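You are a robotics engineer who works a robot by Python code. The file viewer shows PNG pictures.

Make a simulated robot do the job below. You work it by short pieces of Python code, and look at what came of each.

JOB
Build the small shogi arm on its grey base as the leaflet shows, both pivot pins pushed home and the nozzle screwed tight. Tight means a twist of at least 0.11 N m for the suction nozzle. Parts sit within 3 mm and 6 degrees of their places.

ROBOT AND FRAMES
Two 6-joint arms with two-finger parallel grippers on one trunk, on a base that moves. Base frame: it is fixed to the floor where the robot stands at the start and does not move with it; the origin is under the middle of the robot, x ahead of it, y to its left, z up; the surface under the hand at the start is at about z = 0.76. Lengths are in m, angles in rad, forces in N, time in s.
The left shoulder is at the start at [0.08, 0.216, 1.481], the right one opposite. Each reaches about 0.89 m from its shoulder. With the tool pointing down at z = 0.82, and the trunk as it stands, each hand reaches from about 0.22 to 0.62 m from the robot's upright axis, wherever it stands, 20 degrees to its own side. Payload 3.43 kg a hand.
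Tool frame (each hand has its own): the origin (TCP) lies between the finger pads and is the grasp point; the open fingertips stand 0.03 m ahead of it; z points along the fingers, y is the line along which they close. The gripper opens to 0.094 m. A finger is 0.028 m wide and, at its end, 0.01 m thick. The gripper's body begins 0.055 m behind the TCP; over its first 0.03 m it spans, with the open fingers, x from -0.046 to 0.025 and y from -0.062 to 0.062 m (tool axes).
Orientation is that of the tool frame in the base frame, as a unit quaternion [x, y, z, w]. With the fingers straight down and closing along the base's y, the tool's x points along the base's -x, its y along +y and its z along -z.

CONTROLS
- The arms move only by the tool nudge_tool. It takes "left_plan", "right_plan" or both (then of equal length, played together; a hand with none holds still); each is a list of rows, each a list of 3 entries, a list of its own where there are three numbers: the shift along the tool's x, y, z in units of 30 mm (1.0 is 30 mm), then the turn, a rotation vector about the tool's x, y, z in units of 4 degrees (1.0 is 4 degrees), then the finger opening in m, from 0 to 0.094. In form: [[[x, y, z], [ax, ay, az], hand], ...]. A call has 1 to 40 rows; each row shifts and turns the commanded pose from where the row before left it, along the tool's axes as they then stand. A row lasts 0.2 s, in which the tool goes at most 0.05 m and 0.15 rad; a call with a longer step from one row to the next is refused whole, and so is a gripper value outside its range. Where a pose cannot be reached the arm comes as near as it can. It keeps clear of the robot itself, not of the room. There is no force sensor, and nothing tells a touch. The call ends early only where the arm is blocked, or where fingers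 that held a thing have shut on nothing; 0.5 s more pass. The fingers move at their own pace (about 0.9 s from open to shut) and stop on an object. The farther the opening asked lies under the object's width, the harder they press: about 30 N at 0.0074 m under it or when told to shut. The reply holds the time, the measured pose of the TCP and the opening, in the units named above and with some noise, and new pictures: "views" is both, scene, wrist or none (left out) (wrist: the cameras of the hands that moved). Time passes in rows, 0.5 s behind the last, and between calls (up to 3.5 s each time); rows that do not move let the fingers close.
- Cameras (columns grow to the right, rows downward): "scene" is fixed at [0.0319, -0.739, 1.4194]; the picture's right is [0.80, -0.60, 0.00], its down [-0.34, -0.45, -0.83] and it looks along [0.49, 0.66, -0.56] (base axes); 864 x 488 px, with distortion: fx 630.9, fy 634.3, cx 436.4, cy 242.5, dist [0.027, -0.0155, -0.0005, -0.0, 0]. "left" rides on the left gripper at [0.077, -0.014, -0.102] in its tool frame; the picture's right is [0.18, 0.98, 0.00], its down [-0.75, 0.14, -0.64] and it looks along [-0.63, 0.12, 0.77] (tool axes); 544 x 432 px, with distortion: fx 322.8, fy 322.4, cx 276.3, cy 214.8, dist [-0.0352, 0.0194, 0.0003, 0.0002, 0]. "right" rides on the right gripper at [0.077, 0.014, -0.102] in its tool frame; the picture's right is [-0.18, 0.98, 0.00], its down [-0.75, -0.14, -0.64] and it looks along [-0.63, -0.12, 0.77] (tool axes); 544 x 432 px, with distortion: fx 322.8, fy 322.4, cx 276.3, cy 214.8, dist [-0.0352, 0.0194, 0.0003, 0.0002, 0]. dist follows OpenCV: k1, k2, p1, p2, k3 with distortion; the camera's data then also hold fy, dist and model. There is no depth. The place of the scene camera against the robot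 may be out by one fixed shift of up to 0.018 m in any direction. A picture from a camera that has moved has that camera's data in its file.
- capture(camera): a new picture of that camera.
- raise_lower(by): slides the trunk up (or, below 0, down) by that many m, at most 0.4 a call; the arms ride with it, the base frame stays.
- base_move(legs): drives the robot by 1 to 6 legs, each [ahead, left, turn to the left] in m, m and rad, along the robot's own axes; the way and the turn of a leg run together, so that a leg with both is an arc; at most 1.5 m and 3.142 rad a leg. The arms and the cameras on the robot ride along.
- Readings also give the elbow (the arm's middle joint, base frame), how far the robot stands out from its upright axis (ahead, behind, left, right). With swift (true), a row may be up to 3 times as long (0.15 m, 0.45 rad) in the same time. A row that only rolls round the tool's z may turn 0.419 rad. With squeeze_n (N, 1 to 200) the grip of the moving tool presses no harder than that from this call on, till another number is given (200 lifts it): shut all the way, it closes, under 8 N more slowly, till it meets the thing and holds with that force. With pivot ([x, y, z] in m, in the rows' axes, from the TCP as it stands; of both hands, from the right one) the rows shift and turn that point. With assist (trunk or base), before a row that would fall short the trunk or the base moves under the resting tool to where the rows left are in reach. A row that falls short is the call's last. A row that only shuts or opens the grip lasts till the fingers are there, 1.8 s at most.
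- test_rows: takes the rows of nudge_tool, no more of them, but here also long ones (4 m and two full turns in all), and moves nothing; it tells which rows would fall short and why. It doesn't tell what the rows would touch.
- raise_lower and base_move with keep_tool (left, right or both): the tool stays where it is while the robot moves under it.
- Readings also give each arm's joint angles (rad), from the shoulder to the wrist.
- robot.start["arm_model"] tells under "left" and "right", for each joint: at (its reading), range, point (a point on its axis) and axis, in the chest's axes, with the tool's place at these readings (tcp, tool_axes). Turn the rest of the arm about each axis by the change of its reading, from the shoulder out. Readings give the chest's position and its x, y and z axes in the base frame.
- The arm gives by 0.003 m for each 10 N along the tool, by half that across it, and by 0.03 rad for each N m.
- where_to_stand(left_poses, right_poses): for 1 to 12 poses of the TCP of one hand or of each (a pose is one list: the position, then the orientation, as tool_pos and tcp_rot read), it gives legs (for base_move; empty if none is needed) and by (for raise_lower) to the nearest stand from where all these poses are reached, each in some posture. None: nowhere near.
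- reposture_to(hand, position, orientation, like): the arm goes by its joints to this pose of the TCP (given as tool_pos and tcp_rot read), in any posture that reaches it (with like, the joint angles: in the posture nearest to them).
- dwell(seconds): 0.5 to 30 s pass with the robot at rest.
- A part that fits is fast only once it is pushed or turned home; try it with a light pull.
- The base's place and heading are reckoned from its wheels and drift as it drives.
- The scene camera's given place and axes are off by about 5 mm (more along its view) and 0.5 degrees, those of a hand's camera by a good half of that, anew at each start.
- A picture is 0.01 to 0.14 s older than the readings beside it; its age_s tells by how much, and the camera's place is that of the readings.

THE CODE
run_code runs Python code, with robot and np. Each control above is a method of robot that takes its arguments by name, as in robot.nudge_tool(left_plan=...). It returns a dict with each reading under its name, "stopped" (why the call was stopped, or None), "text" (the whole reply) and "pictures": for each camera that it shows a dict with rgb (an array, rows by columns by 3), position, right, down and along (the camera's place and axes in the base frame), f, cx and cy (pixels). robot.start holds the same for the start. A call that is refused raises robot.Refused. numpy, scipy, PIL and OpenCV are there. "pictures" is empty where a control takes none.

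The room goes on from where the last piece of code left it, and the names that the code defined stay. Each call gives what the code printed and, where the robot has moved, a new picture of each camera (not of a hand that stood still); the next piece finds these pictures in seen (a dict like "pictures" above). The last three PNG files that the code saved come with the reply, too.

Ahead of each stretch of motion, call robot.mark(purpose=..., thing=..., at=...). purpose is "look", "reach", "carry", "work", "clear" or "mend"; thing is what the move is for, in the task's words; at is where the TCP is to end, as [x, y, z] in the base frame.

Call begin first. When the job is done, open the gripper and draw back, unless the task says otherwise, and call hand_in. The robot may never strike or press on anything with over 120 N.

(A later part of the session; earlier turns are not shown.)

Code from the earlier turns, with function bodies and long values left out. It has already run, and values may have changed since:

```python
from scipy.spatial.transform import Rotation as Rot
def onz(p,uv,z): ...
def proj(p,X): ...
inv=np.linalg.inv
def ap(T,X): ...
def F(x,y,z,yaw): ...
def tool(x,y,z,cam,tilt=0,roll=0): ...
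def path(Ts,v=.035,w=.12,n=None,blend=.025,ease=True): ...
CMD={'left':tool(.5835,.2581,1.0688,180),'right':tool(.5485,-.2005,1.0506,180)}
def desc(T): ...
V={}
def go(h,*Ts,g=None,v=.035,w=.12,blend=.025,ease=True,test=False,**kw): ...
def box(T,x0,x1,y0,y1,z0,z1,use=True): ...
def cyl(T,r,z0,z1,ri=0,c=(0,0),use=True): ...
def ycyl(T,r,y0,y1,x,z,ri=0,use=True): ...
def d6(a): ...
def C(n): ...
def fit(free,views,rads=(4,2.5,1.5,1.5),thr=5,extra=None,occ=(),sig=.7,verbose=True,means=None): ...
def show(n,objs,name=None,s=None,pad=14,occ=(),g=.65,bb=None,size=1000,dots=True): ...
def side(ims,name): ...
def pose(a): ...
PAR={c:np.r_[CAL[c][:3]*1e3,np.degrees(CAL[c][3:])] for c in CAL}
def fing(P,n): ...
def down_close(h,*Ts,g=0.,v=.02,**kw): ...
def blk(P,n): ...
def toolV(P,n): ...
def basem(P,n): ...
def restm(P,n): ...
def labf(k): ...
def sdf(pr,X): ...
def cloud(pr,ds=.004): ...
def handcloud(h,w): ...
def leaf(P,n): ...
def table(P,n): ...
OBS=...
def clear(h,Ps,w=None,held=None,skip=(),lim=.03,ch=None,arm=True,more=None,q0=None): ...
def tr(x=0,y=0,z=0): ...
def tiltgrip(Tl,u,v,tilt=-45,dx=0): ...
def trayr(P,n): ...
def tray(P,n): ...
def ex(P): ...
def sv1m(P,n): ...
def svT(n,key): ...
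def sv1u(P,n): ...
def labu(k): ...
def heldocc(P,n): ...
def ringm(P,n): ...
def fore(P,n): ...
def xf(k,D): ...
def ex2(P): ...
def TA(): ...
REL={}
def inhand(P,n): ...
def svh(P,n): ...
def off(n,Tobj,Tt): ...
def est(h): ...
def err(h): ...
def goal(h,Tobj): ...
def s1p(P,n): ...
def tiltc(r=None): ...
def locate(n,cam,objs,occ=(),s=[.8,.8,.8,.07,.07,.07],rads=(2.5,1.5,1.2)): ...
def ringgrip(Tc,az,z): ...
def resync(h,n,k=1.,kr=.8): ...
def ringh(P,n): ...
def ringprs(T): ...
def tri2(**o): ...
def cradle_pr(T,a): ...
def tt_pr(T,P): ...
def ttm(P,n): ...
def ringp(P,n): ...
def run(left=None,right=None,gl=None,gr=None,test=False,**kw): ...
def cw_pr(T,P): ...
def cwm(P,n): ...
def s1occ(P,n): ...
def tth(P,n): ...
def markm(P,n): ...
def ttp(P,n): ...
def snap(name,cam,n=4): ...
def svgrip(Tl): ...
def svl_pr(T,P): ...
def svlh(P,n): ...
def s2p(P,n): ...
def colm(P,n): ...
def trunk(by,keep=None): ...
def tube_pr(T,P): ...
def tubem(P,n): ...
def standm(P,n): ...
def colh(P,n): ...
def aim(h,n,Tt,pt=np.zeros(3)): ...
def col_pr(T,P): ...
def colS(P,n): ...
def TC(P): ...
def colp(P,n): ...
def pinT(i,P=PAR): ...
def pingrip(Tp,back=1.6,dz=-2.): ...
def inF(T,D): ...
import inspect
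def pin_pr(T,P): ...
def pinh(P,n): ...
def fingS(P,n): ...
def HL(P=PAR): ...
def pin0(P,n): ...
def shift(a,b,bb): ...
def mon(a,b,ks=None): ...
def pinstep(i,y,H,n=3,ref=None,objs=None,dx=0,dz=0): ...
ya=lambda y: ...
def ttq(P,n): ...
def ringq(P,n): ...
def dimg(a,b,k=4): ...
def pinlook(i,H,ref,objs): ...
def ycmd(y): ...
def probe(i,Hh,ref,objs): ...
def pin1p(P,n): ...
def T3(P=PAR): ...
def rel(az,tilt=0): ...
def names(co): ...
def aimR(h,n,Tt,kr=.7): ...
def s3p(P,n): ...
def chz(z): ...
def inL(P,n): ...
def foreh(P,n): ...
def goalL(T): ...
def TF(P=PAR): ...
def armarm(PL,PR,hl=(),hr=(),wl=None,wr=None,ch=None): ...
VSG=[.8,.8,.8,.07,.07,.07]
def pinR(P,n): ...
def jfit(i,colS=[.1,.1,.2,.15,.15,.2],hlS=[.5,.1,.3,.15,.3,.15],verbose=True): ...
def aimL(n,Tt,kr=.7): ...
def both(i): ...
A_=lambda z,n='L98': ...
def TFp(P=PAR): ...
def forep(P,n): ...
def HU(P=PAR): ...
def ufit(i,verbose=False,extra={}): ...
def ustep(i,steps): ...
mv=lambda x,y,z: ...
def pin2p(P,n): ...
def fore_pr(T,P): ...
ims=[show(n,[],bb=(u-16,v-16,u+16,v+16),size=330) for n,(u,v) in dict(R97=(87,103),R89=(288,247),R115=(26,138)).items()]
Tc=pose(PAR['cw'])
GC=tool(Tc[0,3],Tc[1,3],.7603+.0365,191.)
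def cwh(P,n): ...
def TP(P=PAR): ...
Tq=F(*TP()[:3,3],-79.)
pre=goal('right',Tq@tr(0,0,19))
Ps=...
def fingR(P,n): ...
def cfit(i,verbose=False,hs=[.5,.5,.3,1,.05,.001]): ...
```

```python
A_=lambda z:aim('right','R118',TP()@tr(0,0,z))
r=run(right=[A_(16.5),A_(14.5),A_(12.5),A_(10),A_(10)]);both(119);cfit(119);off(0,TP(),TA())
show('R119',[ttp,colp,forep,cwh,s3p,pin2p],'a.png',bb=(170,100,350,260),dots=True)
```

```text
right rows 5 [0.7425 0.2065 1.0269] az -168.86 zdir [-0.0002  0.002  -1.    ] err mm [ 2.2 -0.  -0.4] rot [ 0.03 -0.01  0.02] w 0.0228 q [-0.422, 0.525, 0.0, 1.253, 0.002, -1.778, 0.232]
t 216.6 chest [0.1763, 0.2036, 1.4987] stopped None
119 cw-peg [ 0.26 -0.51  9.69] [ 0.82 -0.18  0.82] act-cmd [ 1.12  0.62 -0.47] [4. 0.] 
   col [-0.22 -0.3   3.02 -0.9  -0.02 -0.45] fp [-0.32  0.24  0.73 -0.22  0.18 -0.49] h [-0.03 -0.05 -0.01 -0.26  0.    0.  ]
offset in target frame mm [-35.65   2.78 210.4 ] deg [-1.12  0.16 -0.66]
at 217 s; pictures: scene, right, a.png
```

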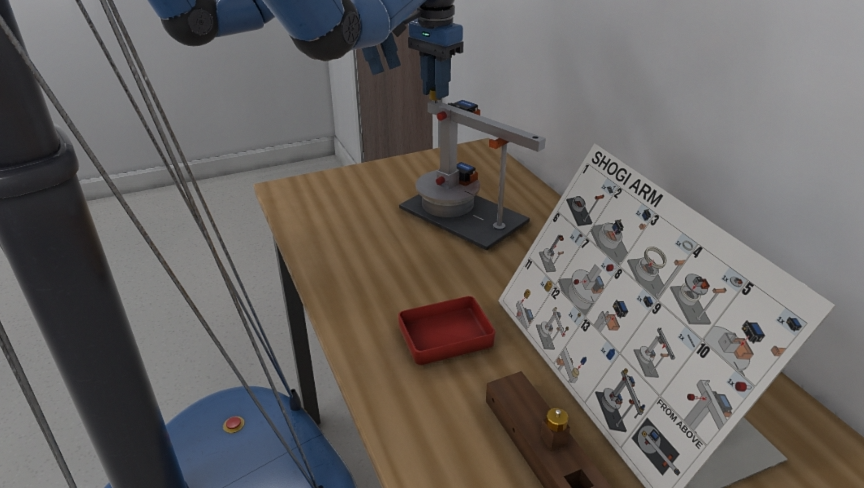

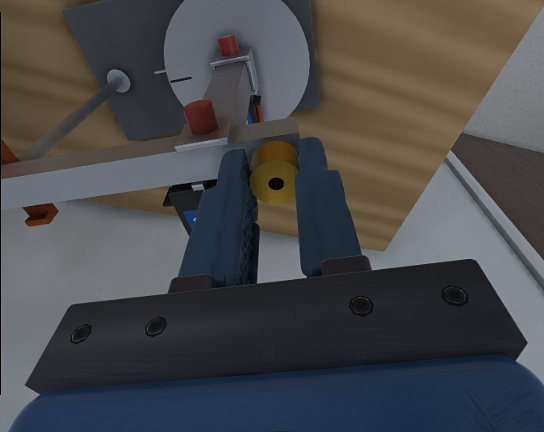

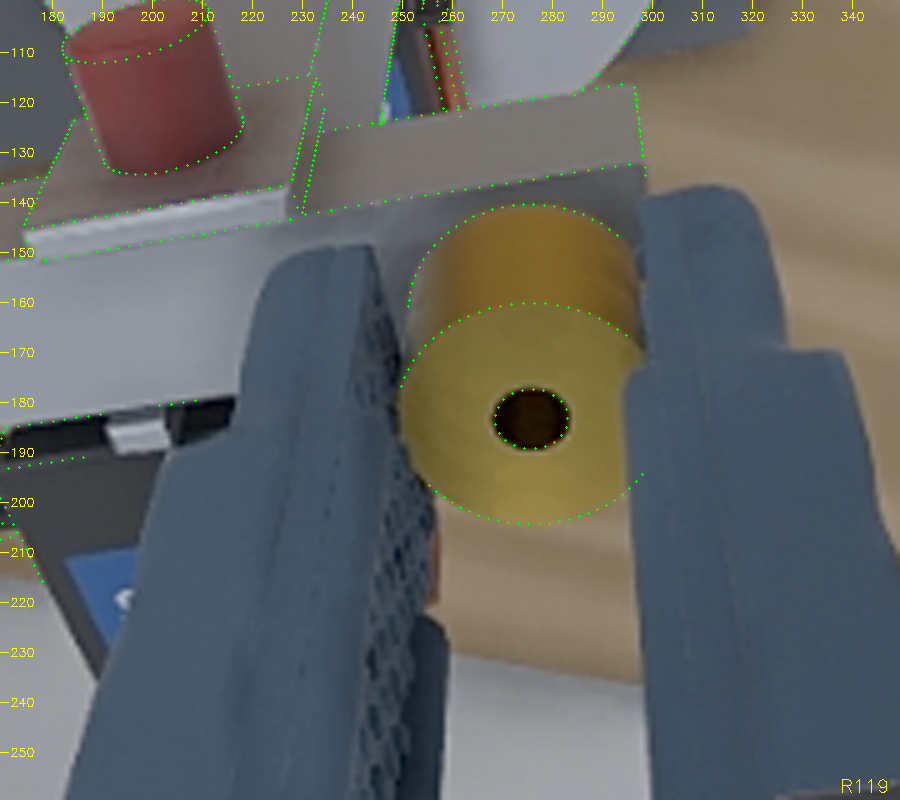

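```python
Cc=CMD['right'].copy();mv=lambda x,y,z:tr(*(TA()[:3,:3]@np.array([x,y,z],float)))@Cc
r=run(right=[mv(0,-1,-2),mv(0,-2.2,-4.5),mv(0,-2.9,-7),mv(0,-2.9,-9),mv(0,-2.9,-10.6),mv(0,-2.9,-10.6)])
PAR['colp'][3]=0;PAR['colp'][5]=-.1;PAR['fp'][5]=-.1
both(120);cfit(120);cfit(120);off(0,TP(),TA());off(0,TFp()@tr(200,0,0),TA())
show('R120',[ttp,colp,forep,cwh,s3p,pin2p],'a.png',bb=(0,60,350,260),dots=True)
```

```text
right rows 6 [0.7392 0.2071 1.0188] az -168.86 zdir [-0.0002  0.002  -1.    ] err mm [1.8 1.1 2.1] rot [ 0.03 -0.01  0.02] w 0.0228 q [-0.424, 0.515, 0.0, 1.239, 0.002, -1.754, 0.234]
t 217.9 chest [0.1761, 0.2037, 1.4987] stopped None
120 cw-peg [ 0.45  0.09 -0.11] [ 0.11 -0.16 -0.05] act-cmd [1.17 0.88 0.45] [2. 1.] 
   col [-0.23 -0.3   3.02 -0.02 -0.06 -0.24] fp [-0.55  0.2   0.72 -0.23  0.2   0.2 ] h [ 0.    0.09 -0.16 -0.14  0.    0.  ]
120 cw-peg [ 0.52  0.14 -0.14] [ 0.17 -0.21 -0.09] act-cmd [1.18 0.85 0.51] [2. 1.] 
   col [-0.23 -0.29  3.01 -0.03 -0.04 -0.31] fp [-0.67  0.19  0.71 -0.25  0.23  0.31] h [ 0.01  0.14 -0.23 -0.1   0.01  0.  ]
offset in target frame mm [-36.05  -0.26 210.42] deg [-0.27  0.19  0.29]
offset in target frame mm [199.08   0.84 191.18] deg [-0.27  0.19  0.29]
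at 218 s; pictures: scene, right, a.png
```

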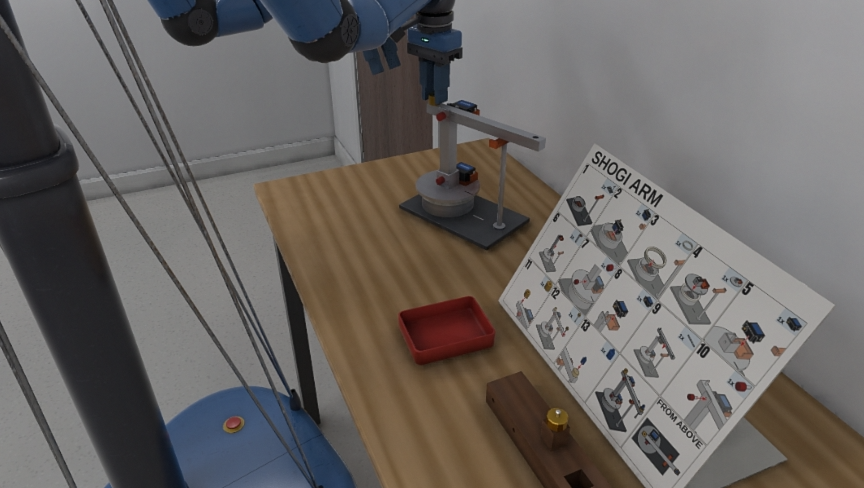

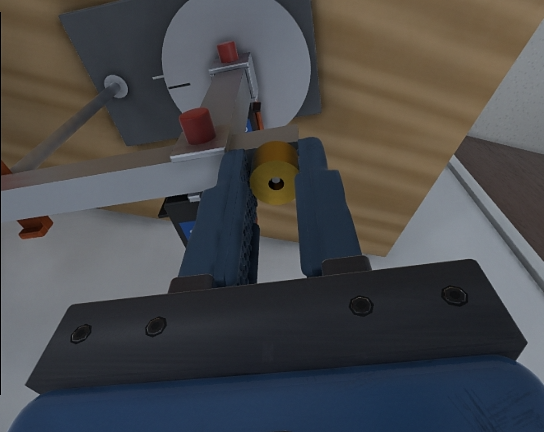

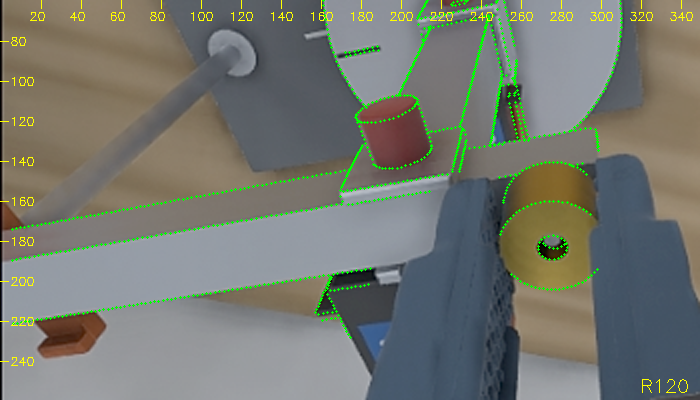

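```python
Tt=pose(PAR['tube']);ims=[]
for n in ['R41','R42','R43','R44','R95','R22']:
    u,v=proj(C(n),ap(Tt,[0,0,.008])[None])[0] if True else (0,0)
    print(n,u,v)
    if 0<u<544 and 0<v<432: ims.append(show(n,[tubem],bb=(max(0,int(u)-36),max(0,int(v)-36),max(0,int(u)-36)+72,max(0,int(v)-36)+72),size=432,dots=True))
side(ims[:3],'a.png');side(ims[3:],'b.png')
```

```text
R41 353.4364198017313 167.70326974344798
R42 359.4361479765572 86.08053257776766
R43 367.4984030846106 96.44978782989173
R44 356.7577348696233 77.79073689830602
R95 157.8841591706189 249.77741333252692
R22 364.6664351333874 200.07400652125364
at 218 s; pictures: a.png, b.png
```

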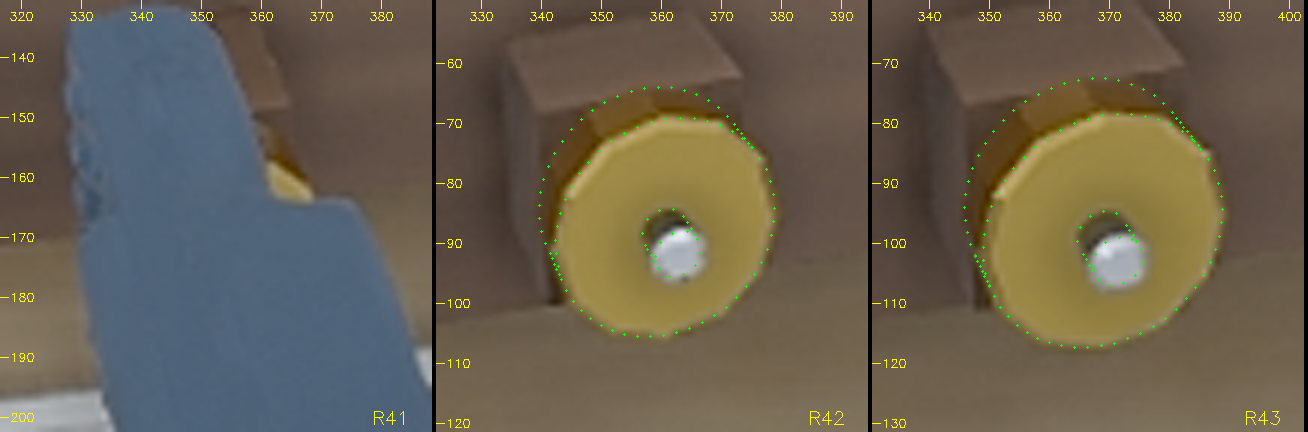

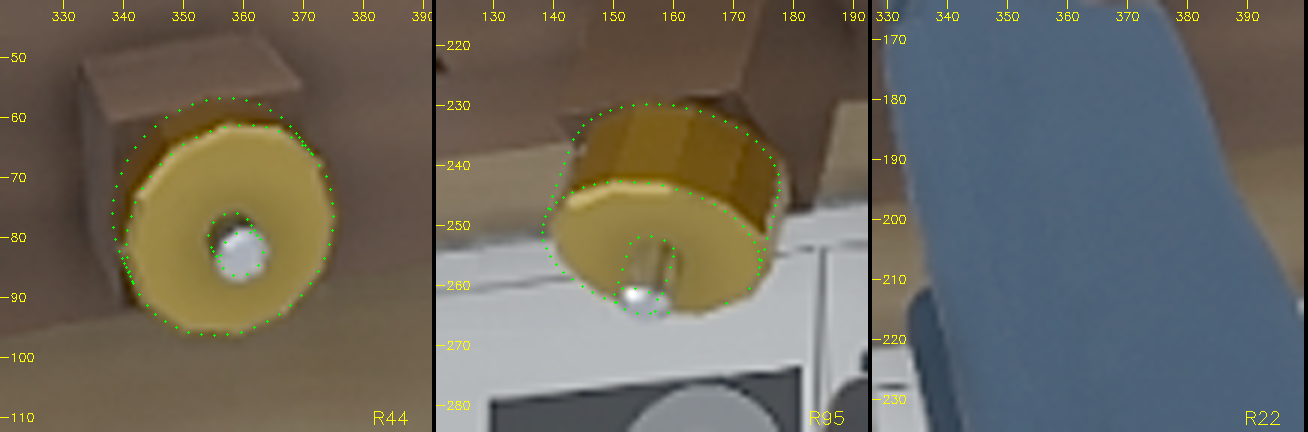

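```python
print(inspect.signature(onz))
for n,pts in {'R43':[(358.5,82.5),(369,78.3),(379,79),(386.5,85),(350.8,91)],'R42':[(350.3,73.3),(360,68.7),(369.5,69),(344,81)],'R95':[(142,244.6),(150,242.3),(160,242.7),(169,246),(175,251.5)]}.items():
    a=[]
    for uv in pts:
        X=onz(C(n),*uv,.8411) if len(inspect.signature(onz).parameters)>3 else onz(C(n),uv,.8411)
        d=(np.array(X)-Tt[:3,3])*1e3;a.append((round(float(np.degrees(np.arctan2(d[1],d[0]))+12.65)%360,1),round(float(np.hypot(d[0],d[1])),1)))
    print(n,a)
```

```text
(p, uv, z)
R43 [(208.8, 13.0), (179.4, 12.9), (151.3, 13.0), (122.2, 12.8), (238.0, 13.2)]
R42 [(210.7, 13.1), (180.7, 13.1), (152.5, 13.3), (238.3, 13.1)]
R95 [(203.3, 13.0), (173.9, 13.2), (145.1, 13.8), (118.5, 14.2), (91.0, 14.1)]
at 218 s; pictures: none, as the robot has not moved
```

```python
PAR['fp'][0]=-.2
PAR['cwp']=np.zeros(6)
def cwp(P,n): return cw_pr(TP(P)@d6(P['cwp']),P)
OBS['cw']=cwp
Cc=CMD['right'].copy();Tt=pose(PAR['tube']);GT=tool(Tt[0,3],Tt[1,3],Tt[2,3]+.0328,182.35);pre=tr(0,0,26)@GT
Ps=[Cc]+path([Cc,tr(-2,0,30)@Cc,tool(.68,.13,1.045,190),tool(.60,-.13,.99,186),tool(.50,-.33,.92,183),tr(0,4,22)@pre,pre],v=.042,blend=.018)
gs=[.033]*3+[.042]*(len(Ps)-2)
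clear('right',Ps[1:],w=.036);print(len(Ps))
robot.mark(purpose='reach',thing='suction tube',at=GT[:3,3].tolist())
r=run(right=Ps+[Ps[-1]],gr=gs)
both(121);fit({'vR121':VSG,'tube':[.3,.3,.2,.001]},{'R121':[tubem,blk,standm]},occ=[fing],rads=(5,3,1.5,1.2))
show('R121',[tubem,blk,standm],'a.png',bb=(180,60,380,240),dots=True)
fit({'vL121':VSG,'colp':[.03,.03,.03,.4,.1,.2],'fp':[.05,.15,.03,.1,.05,.3],'cwp':[.2,.3,.5,.2,.2,.001],'p2':[.1,1,.1,.01,.01,.01]},{'L121':[basem,ttp,s2p,colp,s3p,forep,restm,cwp,pin2p]},occ=[fing,pin1p],rads=(3,2,1.5,1.2))
show('L121',[ttp,colp,forep,cwp,s3p,pin2p,restm],'b.png',bb=(220,170,320,275),dots=True)
```

```text
clear: {'fing-cw': (np.float64(5.8), 0), 'fing-fore': (np.float64(15.6), 0), 'fing-col': (np.float64(17.2), 0), 'fing-tube': (np.float64(17.7), 19), 'fing-s3': (np.float64(19.9), 0), 'fing-p2': (np.float64(22.4), 0)}
  ik err 0.0000 qmin [-0.42  0.02  1.22  0.   -1.97 -1.12] qmax [ 1.08  0.51  1.86  0.   -1.48  0.23] last [ 1.08  0.26  1.22  0.   -1.48 -1.12]
21
right rows 22 [ 0.4699 -0.4003  0.8881] az -177.36 zdir [-0.002  0.002 -1.   ] err mm [2.6 0.6 0.2] rot [0.11 0.12 0.29] w 0.0419 q [1.073, 0.26, 0.0, 1.223, 0.0, -1.485, -1.115]
t 222.9 chest [0.1761, 0.2037, 1.4987] stopped None
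{'R121': (458, 0.14)}
  vR121 [ 0.39 -0.06 -0.19  0.01  0.02  0.05] +- [0.2  0.18 0.11 0.05 0.05 0.03]
  tube [ 467.24 -400.81  829.14    0.  ] +- [0.12 0.09 0.18 0.  ]
{'L121': (1125, 0.21)}
  vL121 [ 0.06 -0.19  0.03  0.01  0.08 -0.03] +- [0.28 0.35 0.19 0.05 0.04 0.05]
  colp [-0.24 -0.29  3.01  0.08 -0.05 -0.37] +- [0.03 0.03 0.03 0.06 0.07 0.15]
  fp [-0.21  0.39  0.71 -0.26  0.23  0.41] +- [0.05 0.1  0.03 0.1  0.05 0.15]
  cwp [ 0.01  0.04  0.16  0.05  0.01 -0.  ] +- [0.2  0.15 0.18 0.19 0.19 0.  ]
  p2 [-0.27 -0.89 -0.39  0.   -0.   -0.  ] +- [0.1  0.19 0.1  0.01 0.01 0.01]
at 223 s; pictures: scene, right, a.png, b.png
```

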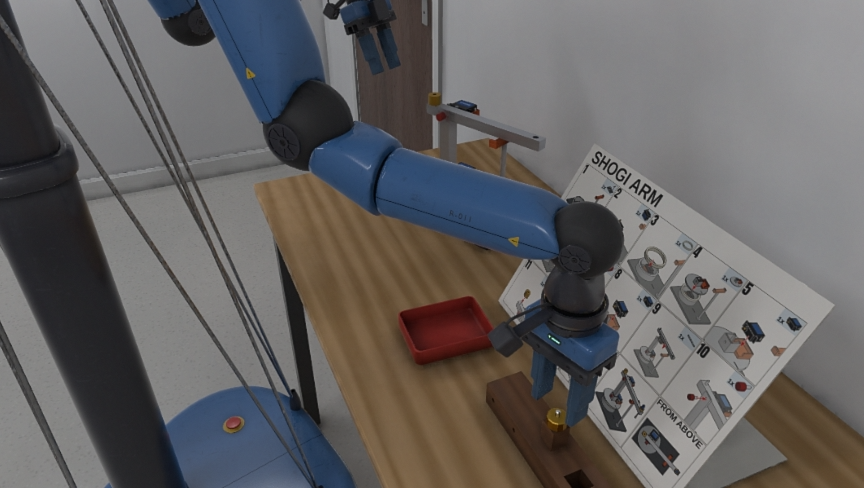

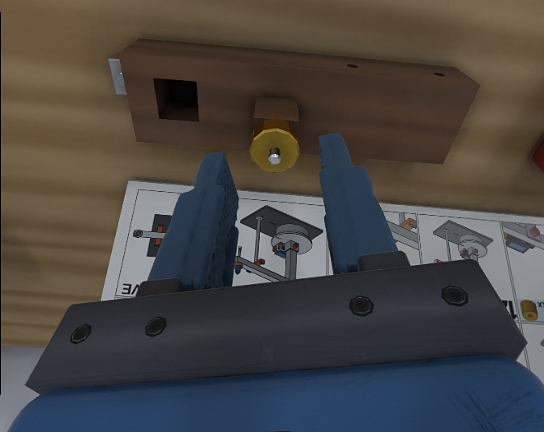

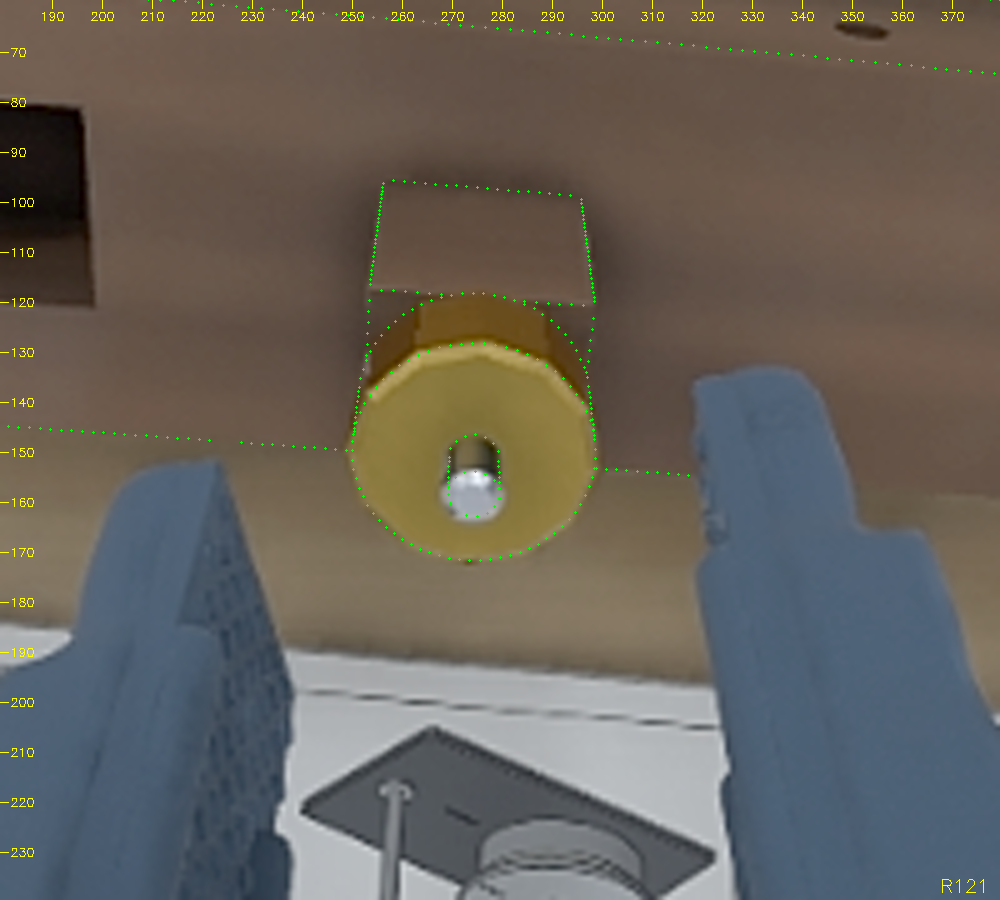

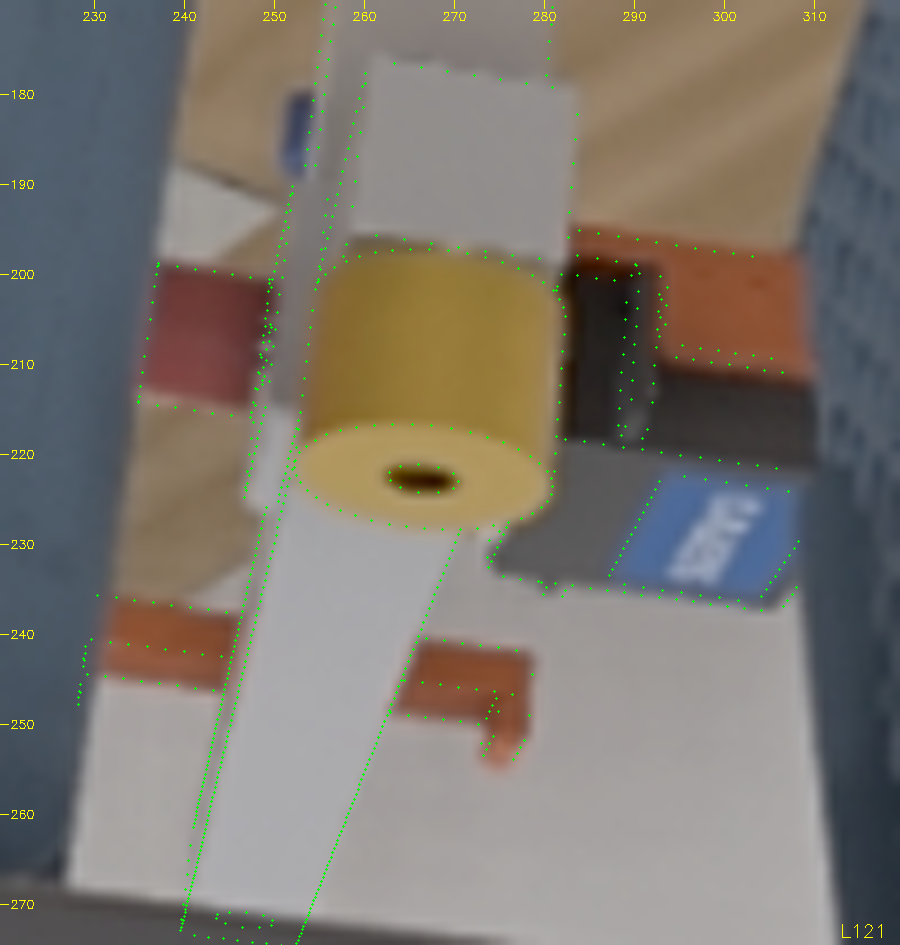

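```python
resync('right','R121',1,.3);Tt=pose(PAR['tube']);GT=tool(Tt[0,3],Tt[1,3],Tt[2,3]+.032,182.35)
r=down_close('right',GT)
PAR['tud'][2:4]=[2.95,8.]
snap('R122','right');fit({'vR122':VSG,'tube':[.3,.3,.1,.001]},{'R122':[tubem,blk,standm]},occ=[fing],rads=(3,1.5,1.2))
REL['right']=inv(toolV(PAR,'R122'))@F(*(PAR['tube'][:3]*1e-3),-72.65);PAR['h']=np.zeros(6);print((REL['right'][:3,3]*1e3).round(2),(toolV(PAR,'R122')-CMD['right'])[:3,3]*1e3)
assert .023<r['right_width']<.026
def tubeh(P,n): return tube_pr(inhand(P,V[n].get('via',n)),P)
def TH(P=PAR): return TFp(P)@tr(200,0,P['fad'][3])
robot.mark(purpose='carry',thing='suction tube',at=goal('right',TH())[:3,3].tolist())
r=go('right',tr(0,0,78)@CMD['right'],v=.025)
locate('R123','right',[blk,standm],occ=[fing,tubeh]);snap('S123','scene',12);V['S123']['via']='R123'
show('R123',[tubeh,blk,standm],'a.png',bb=(210,50,340,220),dots=True)
show('S123',[tubeh,standm],'b.png',bb=(525,350,605,440),dots=True)
```

```text
right rows 6 [ 0.4699 -0.4007  0.8608] az -177.37 zdir [-0.0041  0.0039 -1.    ] err mm [ 2.7  0.1 -0.3] rot [0.22 0.23 0.29] w 0.0241 q [1.073, 0.284, 0.0, 1.101, 0.0, -1.389, -1.115]
t 225.1 chest [0.176, 0.2036, 1.4987] stopped None
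{'R122': (483, 0.14)}
  vR122 [ 1.04  0.03 -0.03  0.03  0.01  0.06] +- [0.17 0.15 0.08 0.04 0.05 0.02]
  tube [ 467.22 -400.39  829.13    0.  ] +- [0.1  0.09 0.1  0.  ]
[-0.28 -0.05 31.93] [-0.1967  0.3705 -0.0689]
right rows 6 [ 0.47   -0.4011  0.9391] az -177.48 zdir [-0.     0.002 -1.   ] err mm [ 2.8 -0.3 -0. ] rot [0.11 0.   0.17] w 0.0241 q [1.075, 0.244, 0.0, 1.407, 0.0, -1.653, -1.117]
t 226.7 chest [0.1761, 0.2035, 1.4987] stopped None
{'R123': (323, 0.12)}
  vR123 [ 1.07 -0.05  0.45  0.02  0.05  0.  ] +- [0.28 0.23 0.18 0.05 0.06 0.03]
R123 [ 0.4666 -0.4011  0.9383] az -177.48 zdir [-0.0024  0.0021 -1.    ] vs cmd [-0.67 -0.31 -0.81]
at 227 s; pictures: scene, right, a.png, b.png
```

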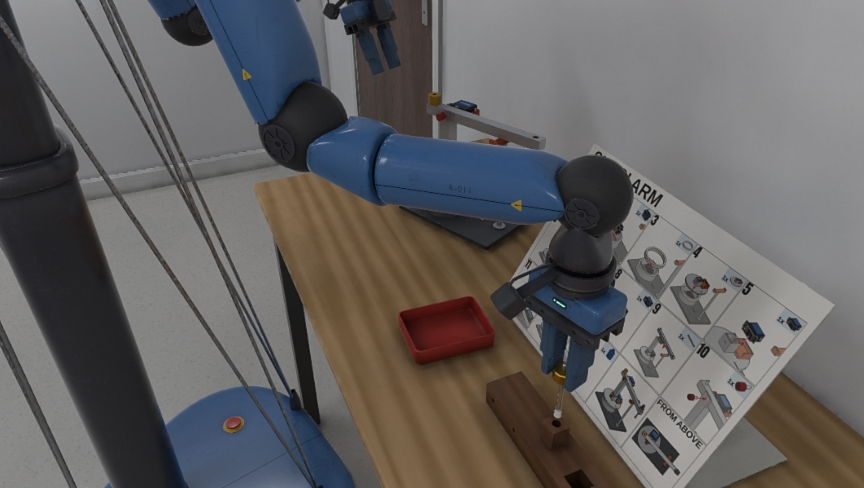

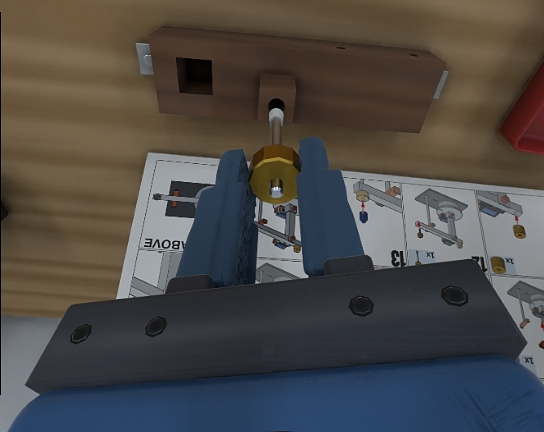

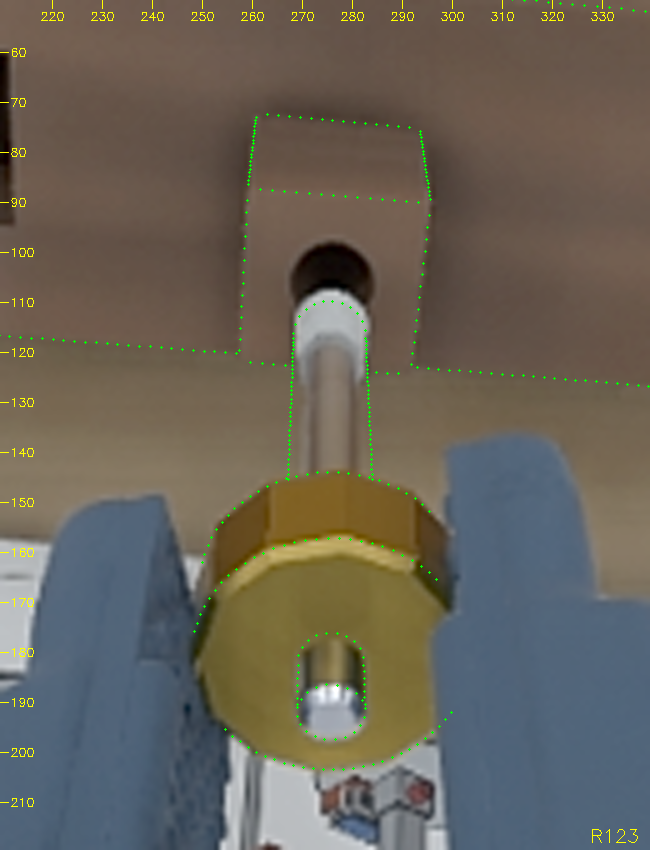

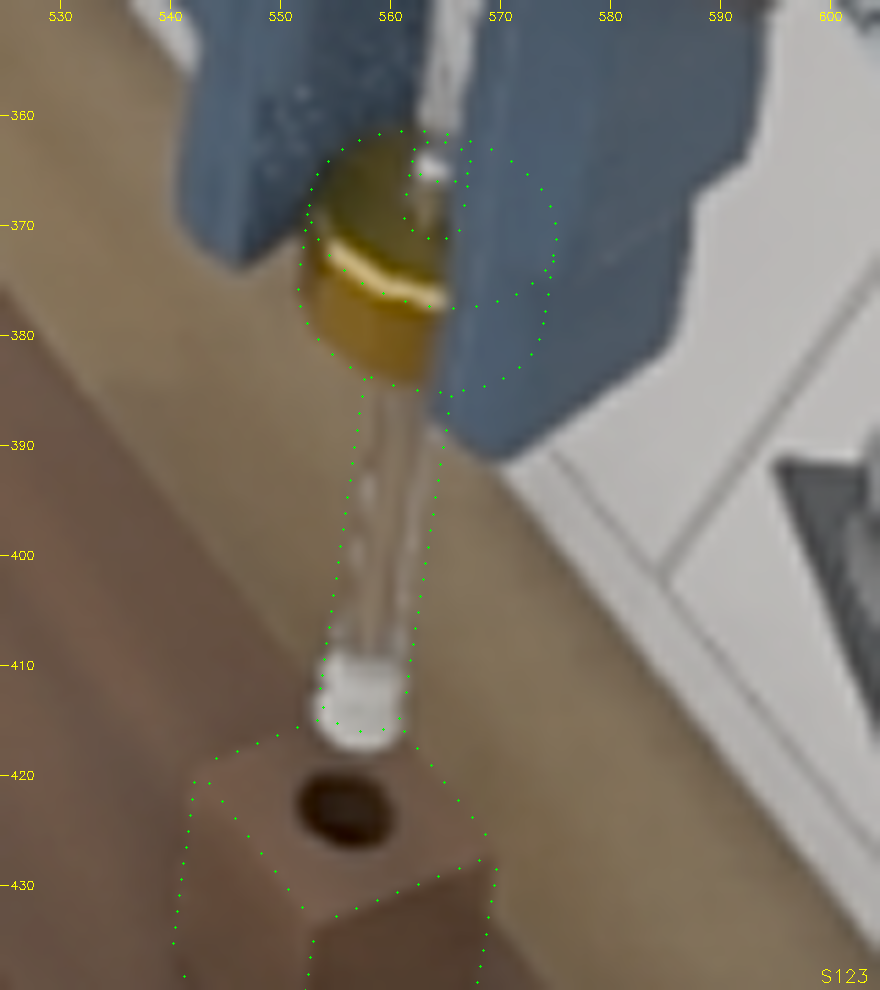

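```python
PAR['cup']=np.array([4.7,64.,12.]);PAR['tud'][4]=3.7
def tube_pr(T,P):
    R,H_,rs,hs,rt,Lt=P['tud'];rc,Lc,hc=P['cup']
    return [cyl(T,R,0,H_),cyl(T,rs,H_,H_+hs),cyl(T,rt,-Lc+hc,0,use=lambda U:np.zeros(len(U),bool)),cyl(T,rc,-Lc,-Lc+hc,use=lambda U:U[:,2]<.7)]
for _ in range(2): fit({'cup':[.5,2,.01],'h':[.2,.3,.2,.5,.2,.001]},{'R123':[tubeh],'S123':[tubeh]},occ=[fingR],rads=(2,1.5,1.2))
show('R123',[tubeh],'a.png',bb=(250,90,305,150),dots=True,size=700)
show('S123',[tubeh],'b.png',bb=(540,395,575,430),dots=True,size=700)
OBS.pop('tube')
Tq=F(*TH()[:3,3],-79.2);pre=goal('right',Tq@tr(0,0,71));print(desc(pre))
Ps=path([CMD['right'],tool(.485,-.385,.985,182),tool(.61,-.22,1.055,179),tool(.73,-.07,1.093,177),tr(0,0,9)@pre,pre],v=.04,blend=.018)
clear('right',Ps,held=tube_pr(REL['right'],PAR));print(len(Ps));run(right=Ps,test=True)
```

```text
{'R123': (116, 0.18), 'S123': (42, 0.23)}
  cup [ 4.47 63.32 12.  ] +- [0.13 0.68 0.01]
  h [-0.09  0.04  0.06 -0.06  0.09 -0.  ] +- [0.06 0.1  0.15 0.2  0.11 0.  ]
{'R123': (116, 0.18), 'S123': (42, 0.21)}
  cup [ 4.46 63.22 12.  ] +- [0.13 0.67 0.01]
  h [-0.11  0.01  0.1  -0.1   0.11  0.  ] +- [0.06 0.1  0.15 0.2  0.11 0.  ]
[ 0.7839 -0.0239  1.0828] az 175.97 zdir [-0.0008  0.0015 -1.    ]
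clear: {'held-fore': (np.float64(7.6), 15)}
  ik err 0.0121 qmin [ 0.03  0.18  1.4  -0.   -2.01 -1.1 ] qmax [ 1.06  0.54  1.83  0.   -1.69  0.05] last [ 0.03  0.54  1.4   0.   -1.94  0.05]
16
right hand would fall short: row 8, 9, 10, 12 (row 8: joint 5 at its end (1 is at the shoulder); short by 0.019 m and 0.0 rad; another posture of the arm reaches the last pose; with assist the robot looks for a place from which the rows are in reach)
at 227 s; pictures: scene, a.png, b.png
```

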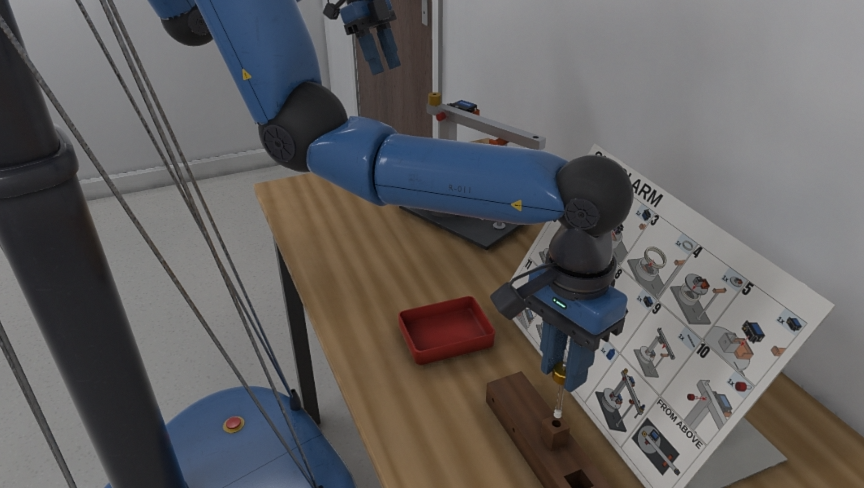

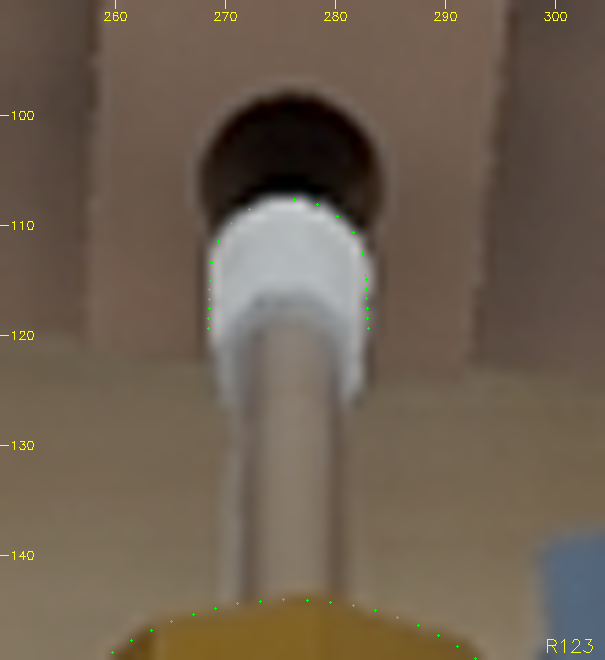

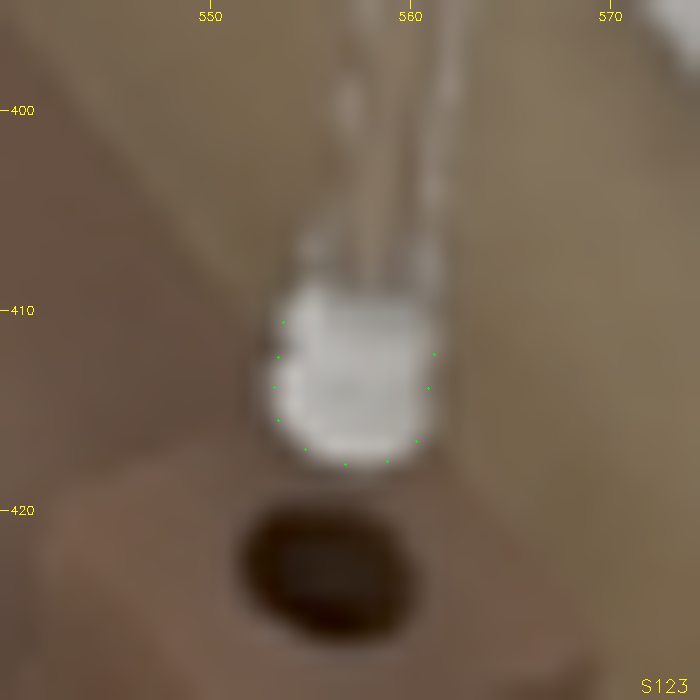

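```python
Ps=path([CMD['right'],tool(.487,-.385,.985,182,1),tool(.62,-.22,1.05,179,8),tool(.735,-.07,1.092,177,5),tr(0,0,9)@pre,pre],v=.04,blend=.018)
clear('right',Ps,held=tube_pr(REL['right'],PAR));print(len(Ps))
r=run(right=Ps+[Ps[-1]])
def tfit(i,verbose=False,ex={}):
    R_,S_='R%d'%i,'S%d'%i
    fit(dict({'v'+R_:VSG,'fp':[.2,.1,.03,.1,.05,.3],'h':[.1,.1,.1,.3,.1,.001]},**ex),{R_:[basem,restm,forep,tubeh,ttp]},occ=[fing],rads=(3,2,1.5,1.2),verbose=verbose)
    D=inv(TFp()@tr(PAR['fad'][6],0,PAR['fad'][3]))@inhand(PAR,R_)
    print(i,'flange',(D[:3,3]*1e3).round(2),'tip',(ap(D,[0,0,-.0632])*1e3).round(2),Rot.from_matrix(D[:3,:3]).as_rotvec(degrees=True).round(2),'act-cmd',((toolV(PAR,R_)-CMD['right'])[:3,3]*1e3).round(2),tiltc(),'\n   fp',PAR['fp'].round(2),'h',PAR['h'].round(2))
snap('R124','right');snap('S124','scene',12);V['S124']['via']='R124'
tfit(124,True,{'fad':[.001,1,.001,.001,.001,.001,1,.001,.3]})
show('R124',[basem,restm,forep,tubeh],'a.png',bb=(220,60,350,170),dots=True)
show('S124',[forep,tubeh,restm],'b.png',bb=(510,90,570,155),dots=True)
```

```text
clear: {'held-fore': (np.float64(7.6), 15)}
  ik err 0.0000 qmin [ 0.03  0.15  1.4   0.   -1.98 -1.1 ] qmax [ 1.06  0.54  1.87  0.08 -1.69  0.05] last [ 0.03  0.54  1.4   0.   -1.94  0.05]
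16
right rows 17 [ 0.7849 -0.0242  1.0816] az 175.99 zdir [-0.0019  0.0021 -1.    ] err mm [ 1.  -0.3 -1.2] rot [0.03 0.06 0.02] w 0.0241 q [0.026, 0.545, 0.0, 1.395, 0.003, -1.941, 0.049]
t 230.4 chest [0.1758, 0.2032, 1.4987] stopped None
{'R124': (583, 0.14)}
  vR124 [-0.09  0.33  0.16 -0.03  0.01  0.06] +- [0.28 0.2  0.35 0.04 0.05 0.05]
  fp [-0.22  0.34  0.7  -0.26  0.25  0.4 ] +- [0.19 0.09 0.03 0.09 0.05 0.05]
  h [-0.09  0.04  0.11 -0.05  0.14 -0.  ] +- [0.05 0.06 0.09 0.13 0.08 0.  ]
  fad [-47.75 214.91  10.06  18.45 -35.5   12.   199.78   3.16   5.35] +- [0.   0.27 0.   0.   0.   0.   0.29 0.   0.14]
124 flange [ 0.3  -0.08 70.02] tip [0.34 0.08 6.82] [ 0.15 -0.04 -0.38] act-cmd [ 0.15 -0.35 -1.05] [ 0. -3.] 
   fp [-0.22  0.34  0.7  -0.26  0.25  0.4 ] h [-0.09  0.04  0.11 -0.05  0.14 -0.  ]
at 230 s; pictures: scene, right, a.png, b.png
```

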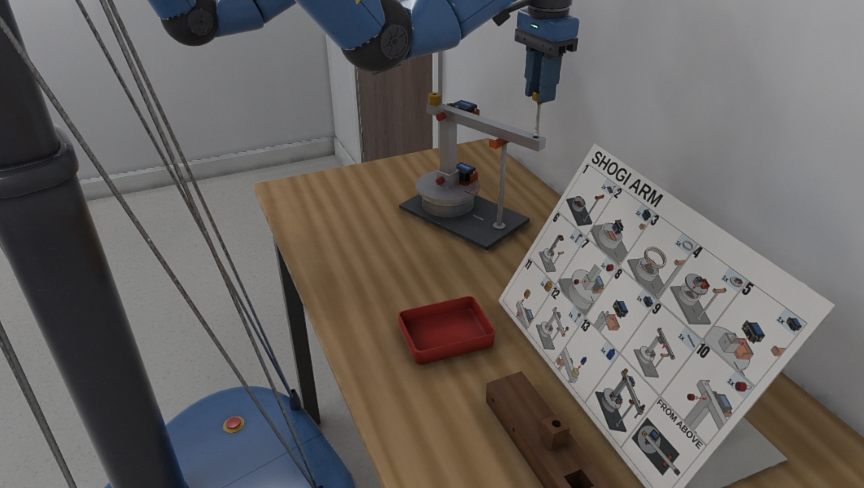

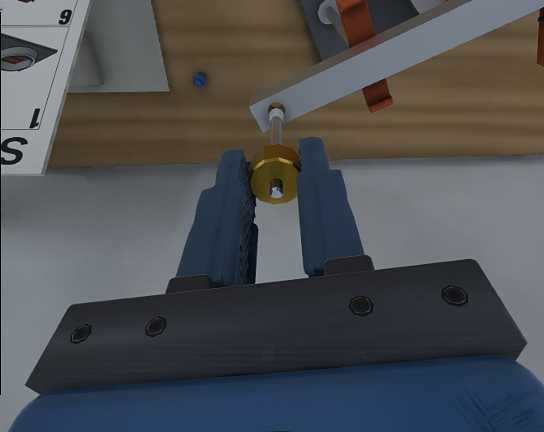

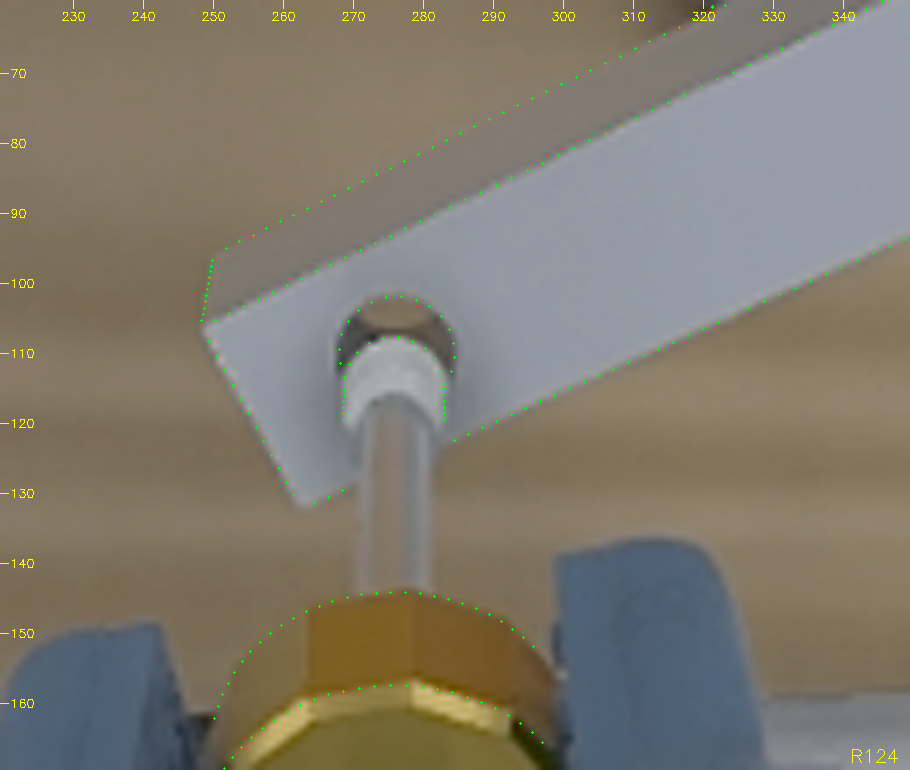

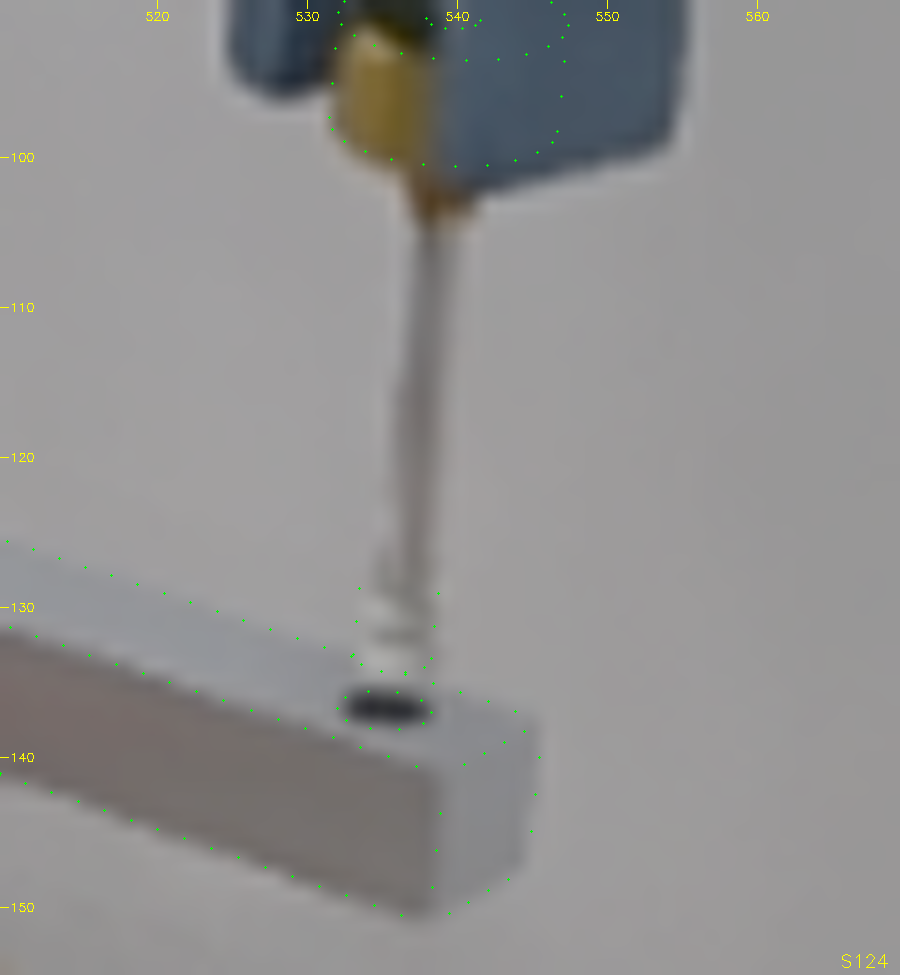

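```python
def TH(P=PAR): return TFp(P)@tr(P['fad'][6],0,P['fad'][3])
Tq=F(*TH()[:3,3],-79.2)
A_=lambda z:aim('right','R124',Tq@tr(0,0,z))
r=run(right=[A_(67),A_(63.5),A_(59)]);print(err('right'),tiltc());assert err('right')[2]<1.5
r=run(right=[A_(z) for z in (52,43,33,24,17,13,13)])
snap('R125','right');tfit(125);snap('S125','scene',8);V['S125']['via']='R125'
show('R125',[basem,restm,forep,tubeh],'a.png',bb=(200,80,380,220),dots=True)
show('S125',[forep,tubeh,restm],'b.png',bb=(510,110,570,175),dots=True)
```

```text
right rows 3 [ 0.785  -0.0232  1.0708] az 175.99 zdir [-0.0039  0.0021 -1.    ] err mm [ 1.3  0.2 -1. ] rot [0.03 0.18 0.02] w 0.0241 q [0.024, 0.534, 0.0, 1.377, 0.003, -1.915, 0.049]
t 231.2 chest [0.1763, 0.2035, 1.4987] stopped None
[ 0.6  0.6 -0.5] [ 4. -1.]
right rows 7 [ 0.7851 -0.0243  1.0237] az 175.99 zdir [-0.0039  0.0021 -1.    ] err mm [ 1.4 -0.9 -2.1] rot [0.03 0.18 0.02] w 0.0241 q [0.026, 0.513, 0.0, 1.264, 0.003, -1.78, 0.049]
t 232.7 chest [0.1764, 0.2036, 1.4986] stopped None
125 flange [ 0.01  0.01 11.88] tip [  0.09   0.21 -51.32] [ 0.18 -0.06 -0.51] act-cmd [ 0.64 -0.21 -2.33] [4. 0.] 
   fp [-0.33  0.28  0.69 -0.31  0.29  0.54] h [-0.08  0.06  0.12 -0.03  0.14 -0.  ]
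at 233 s; pictures: scene, right, a.png, b.png
```

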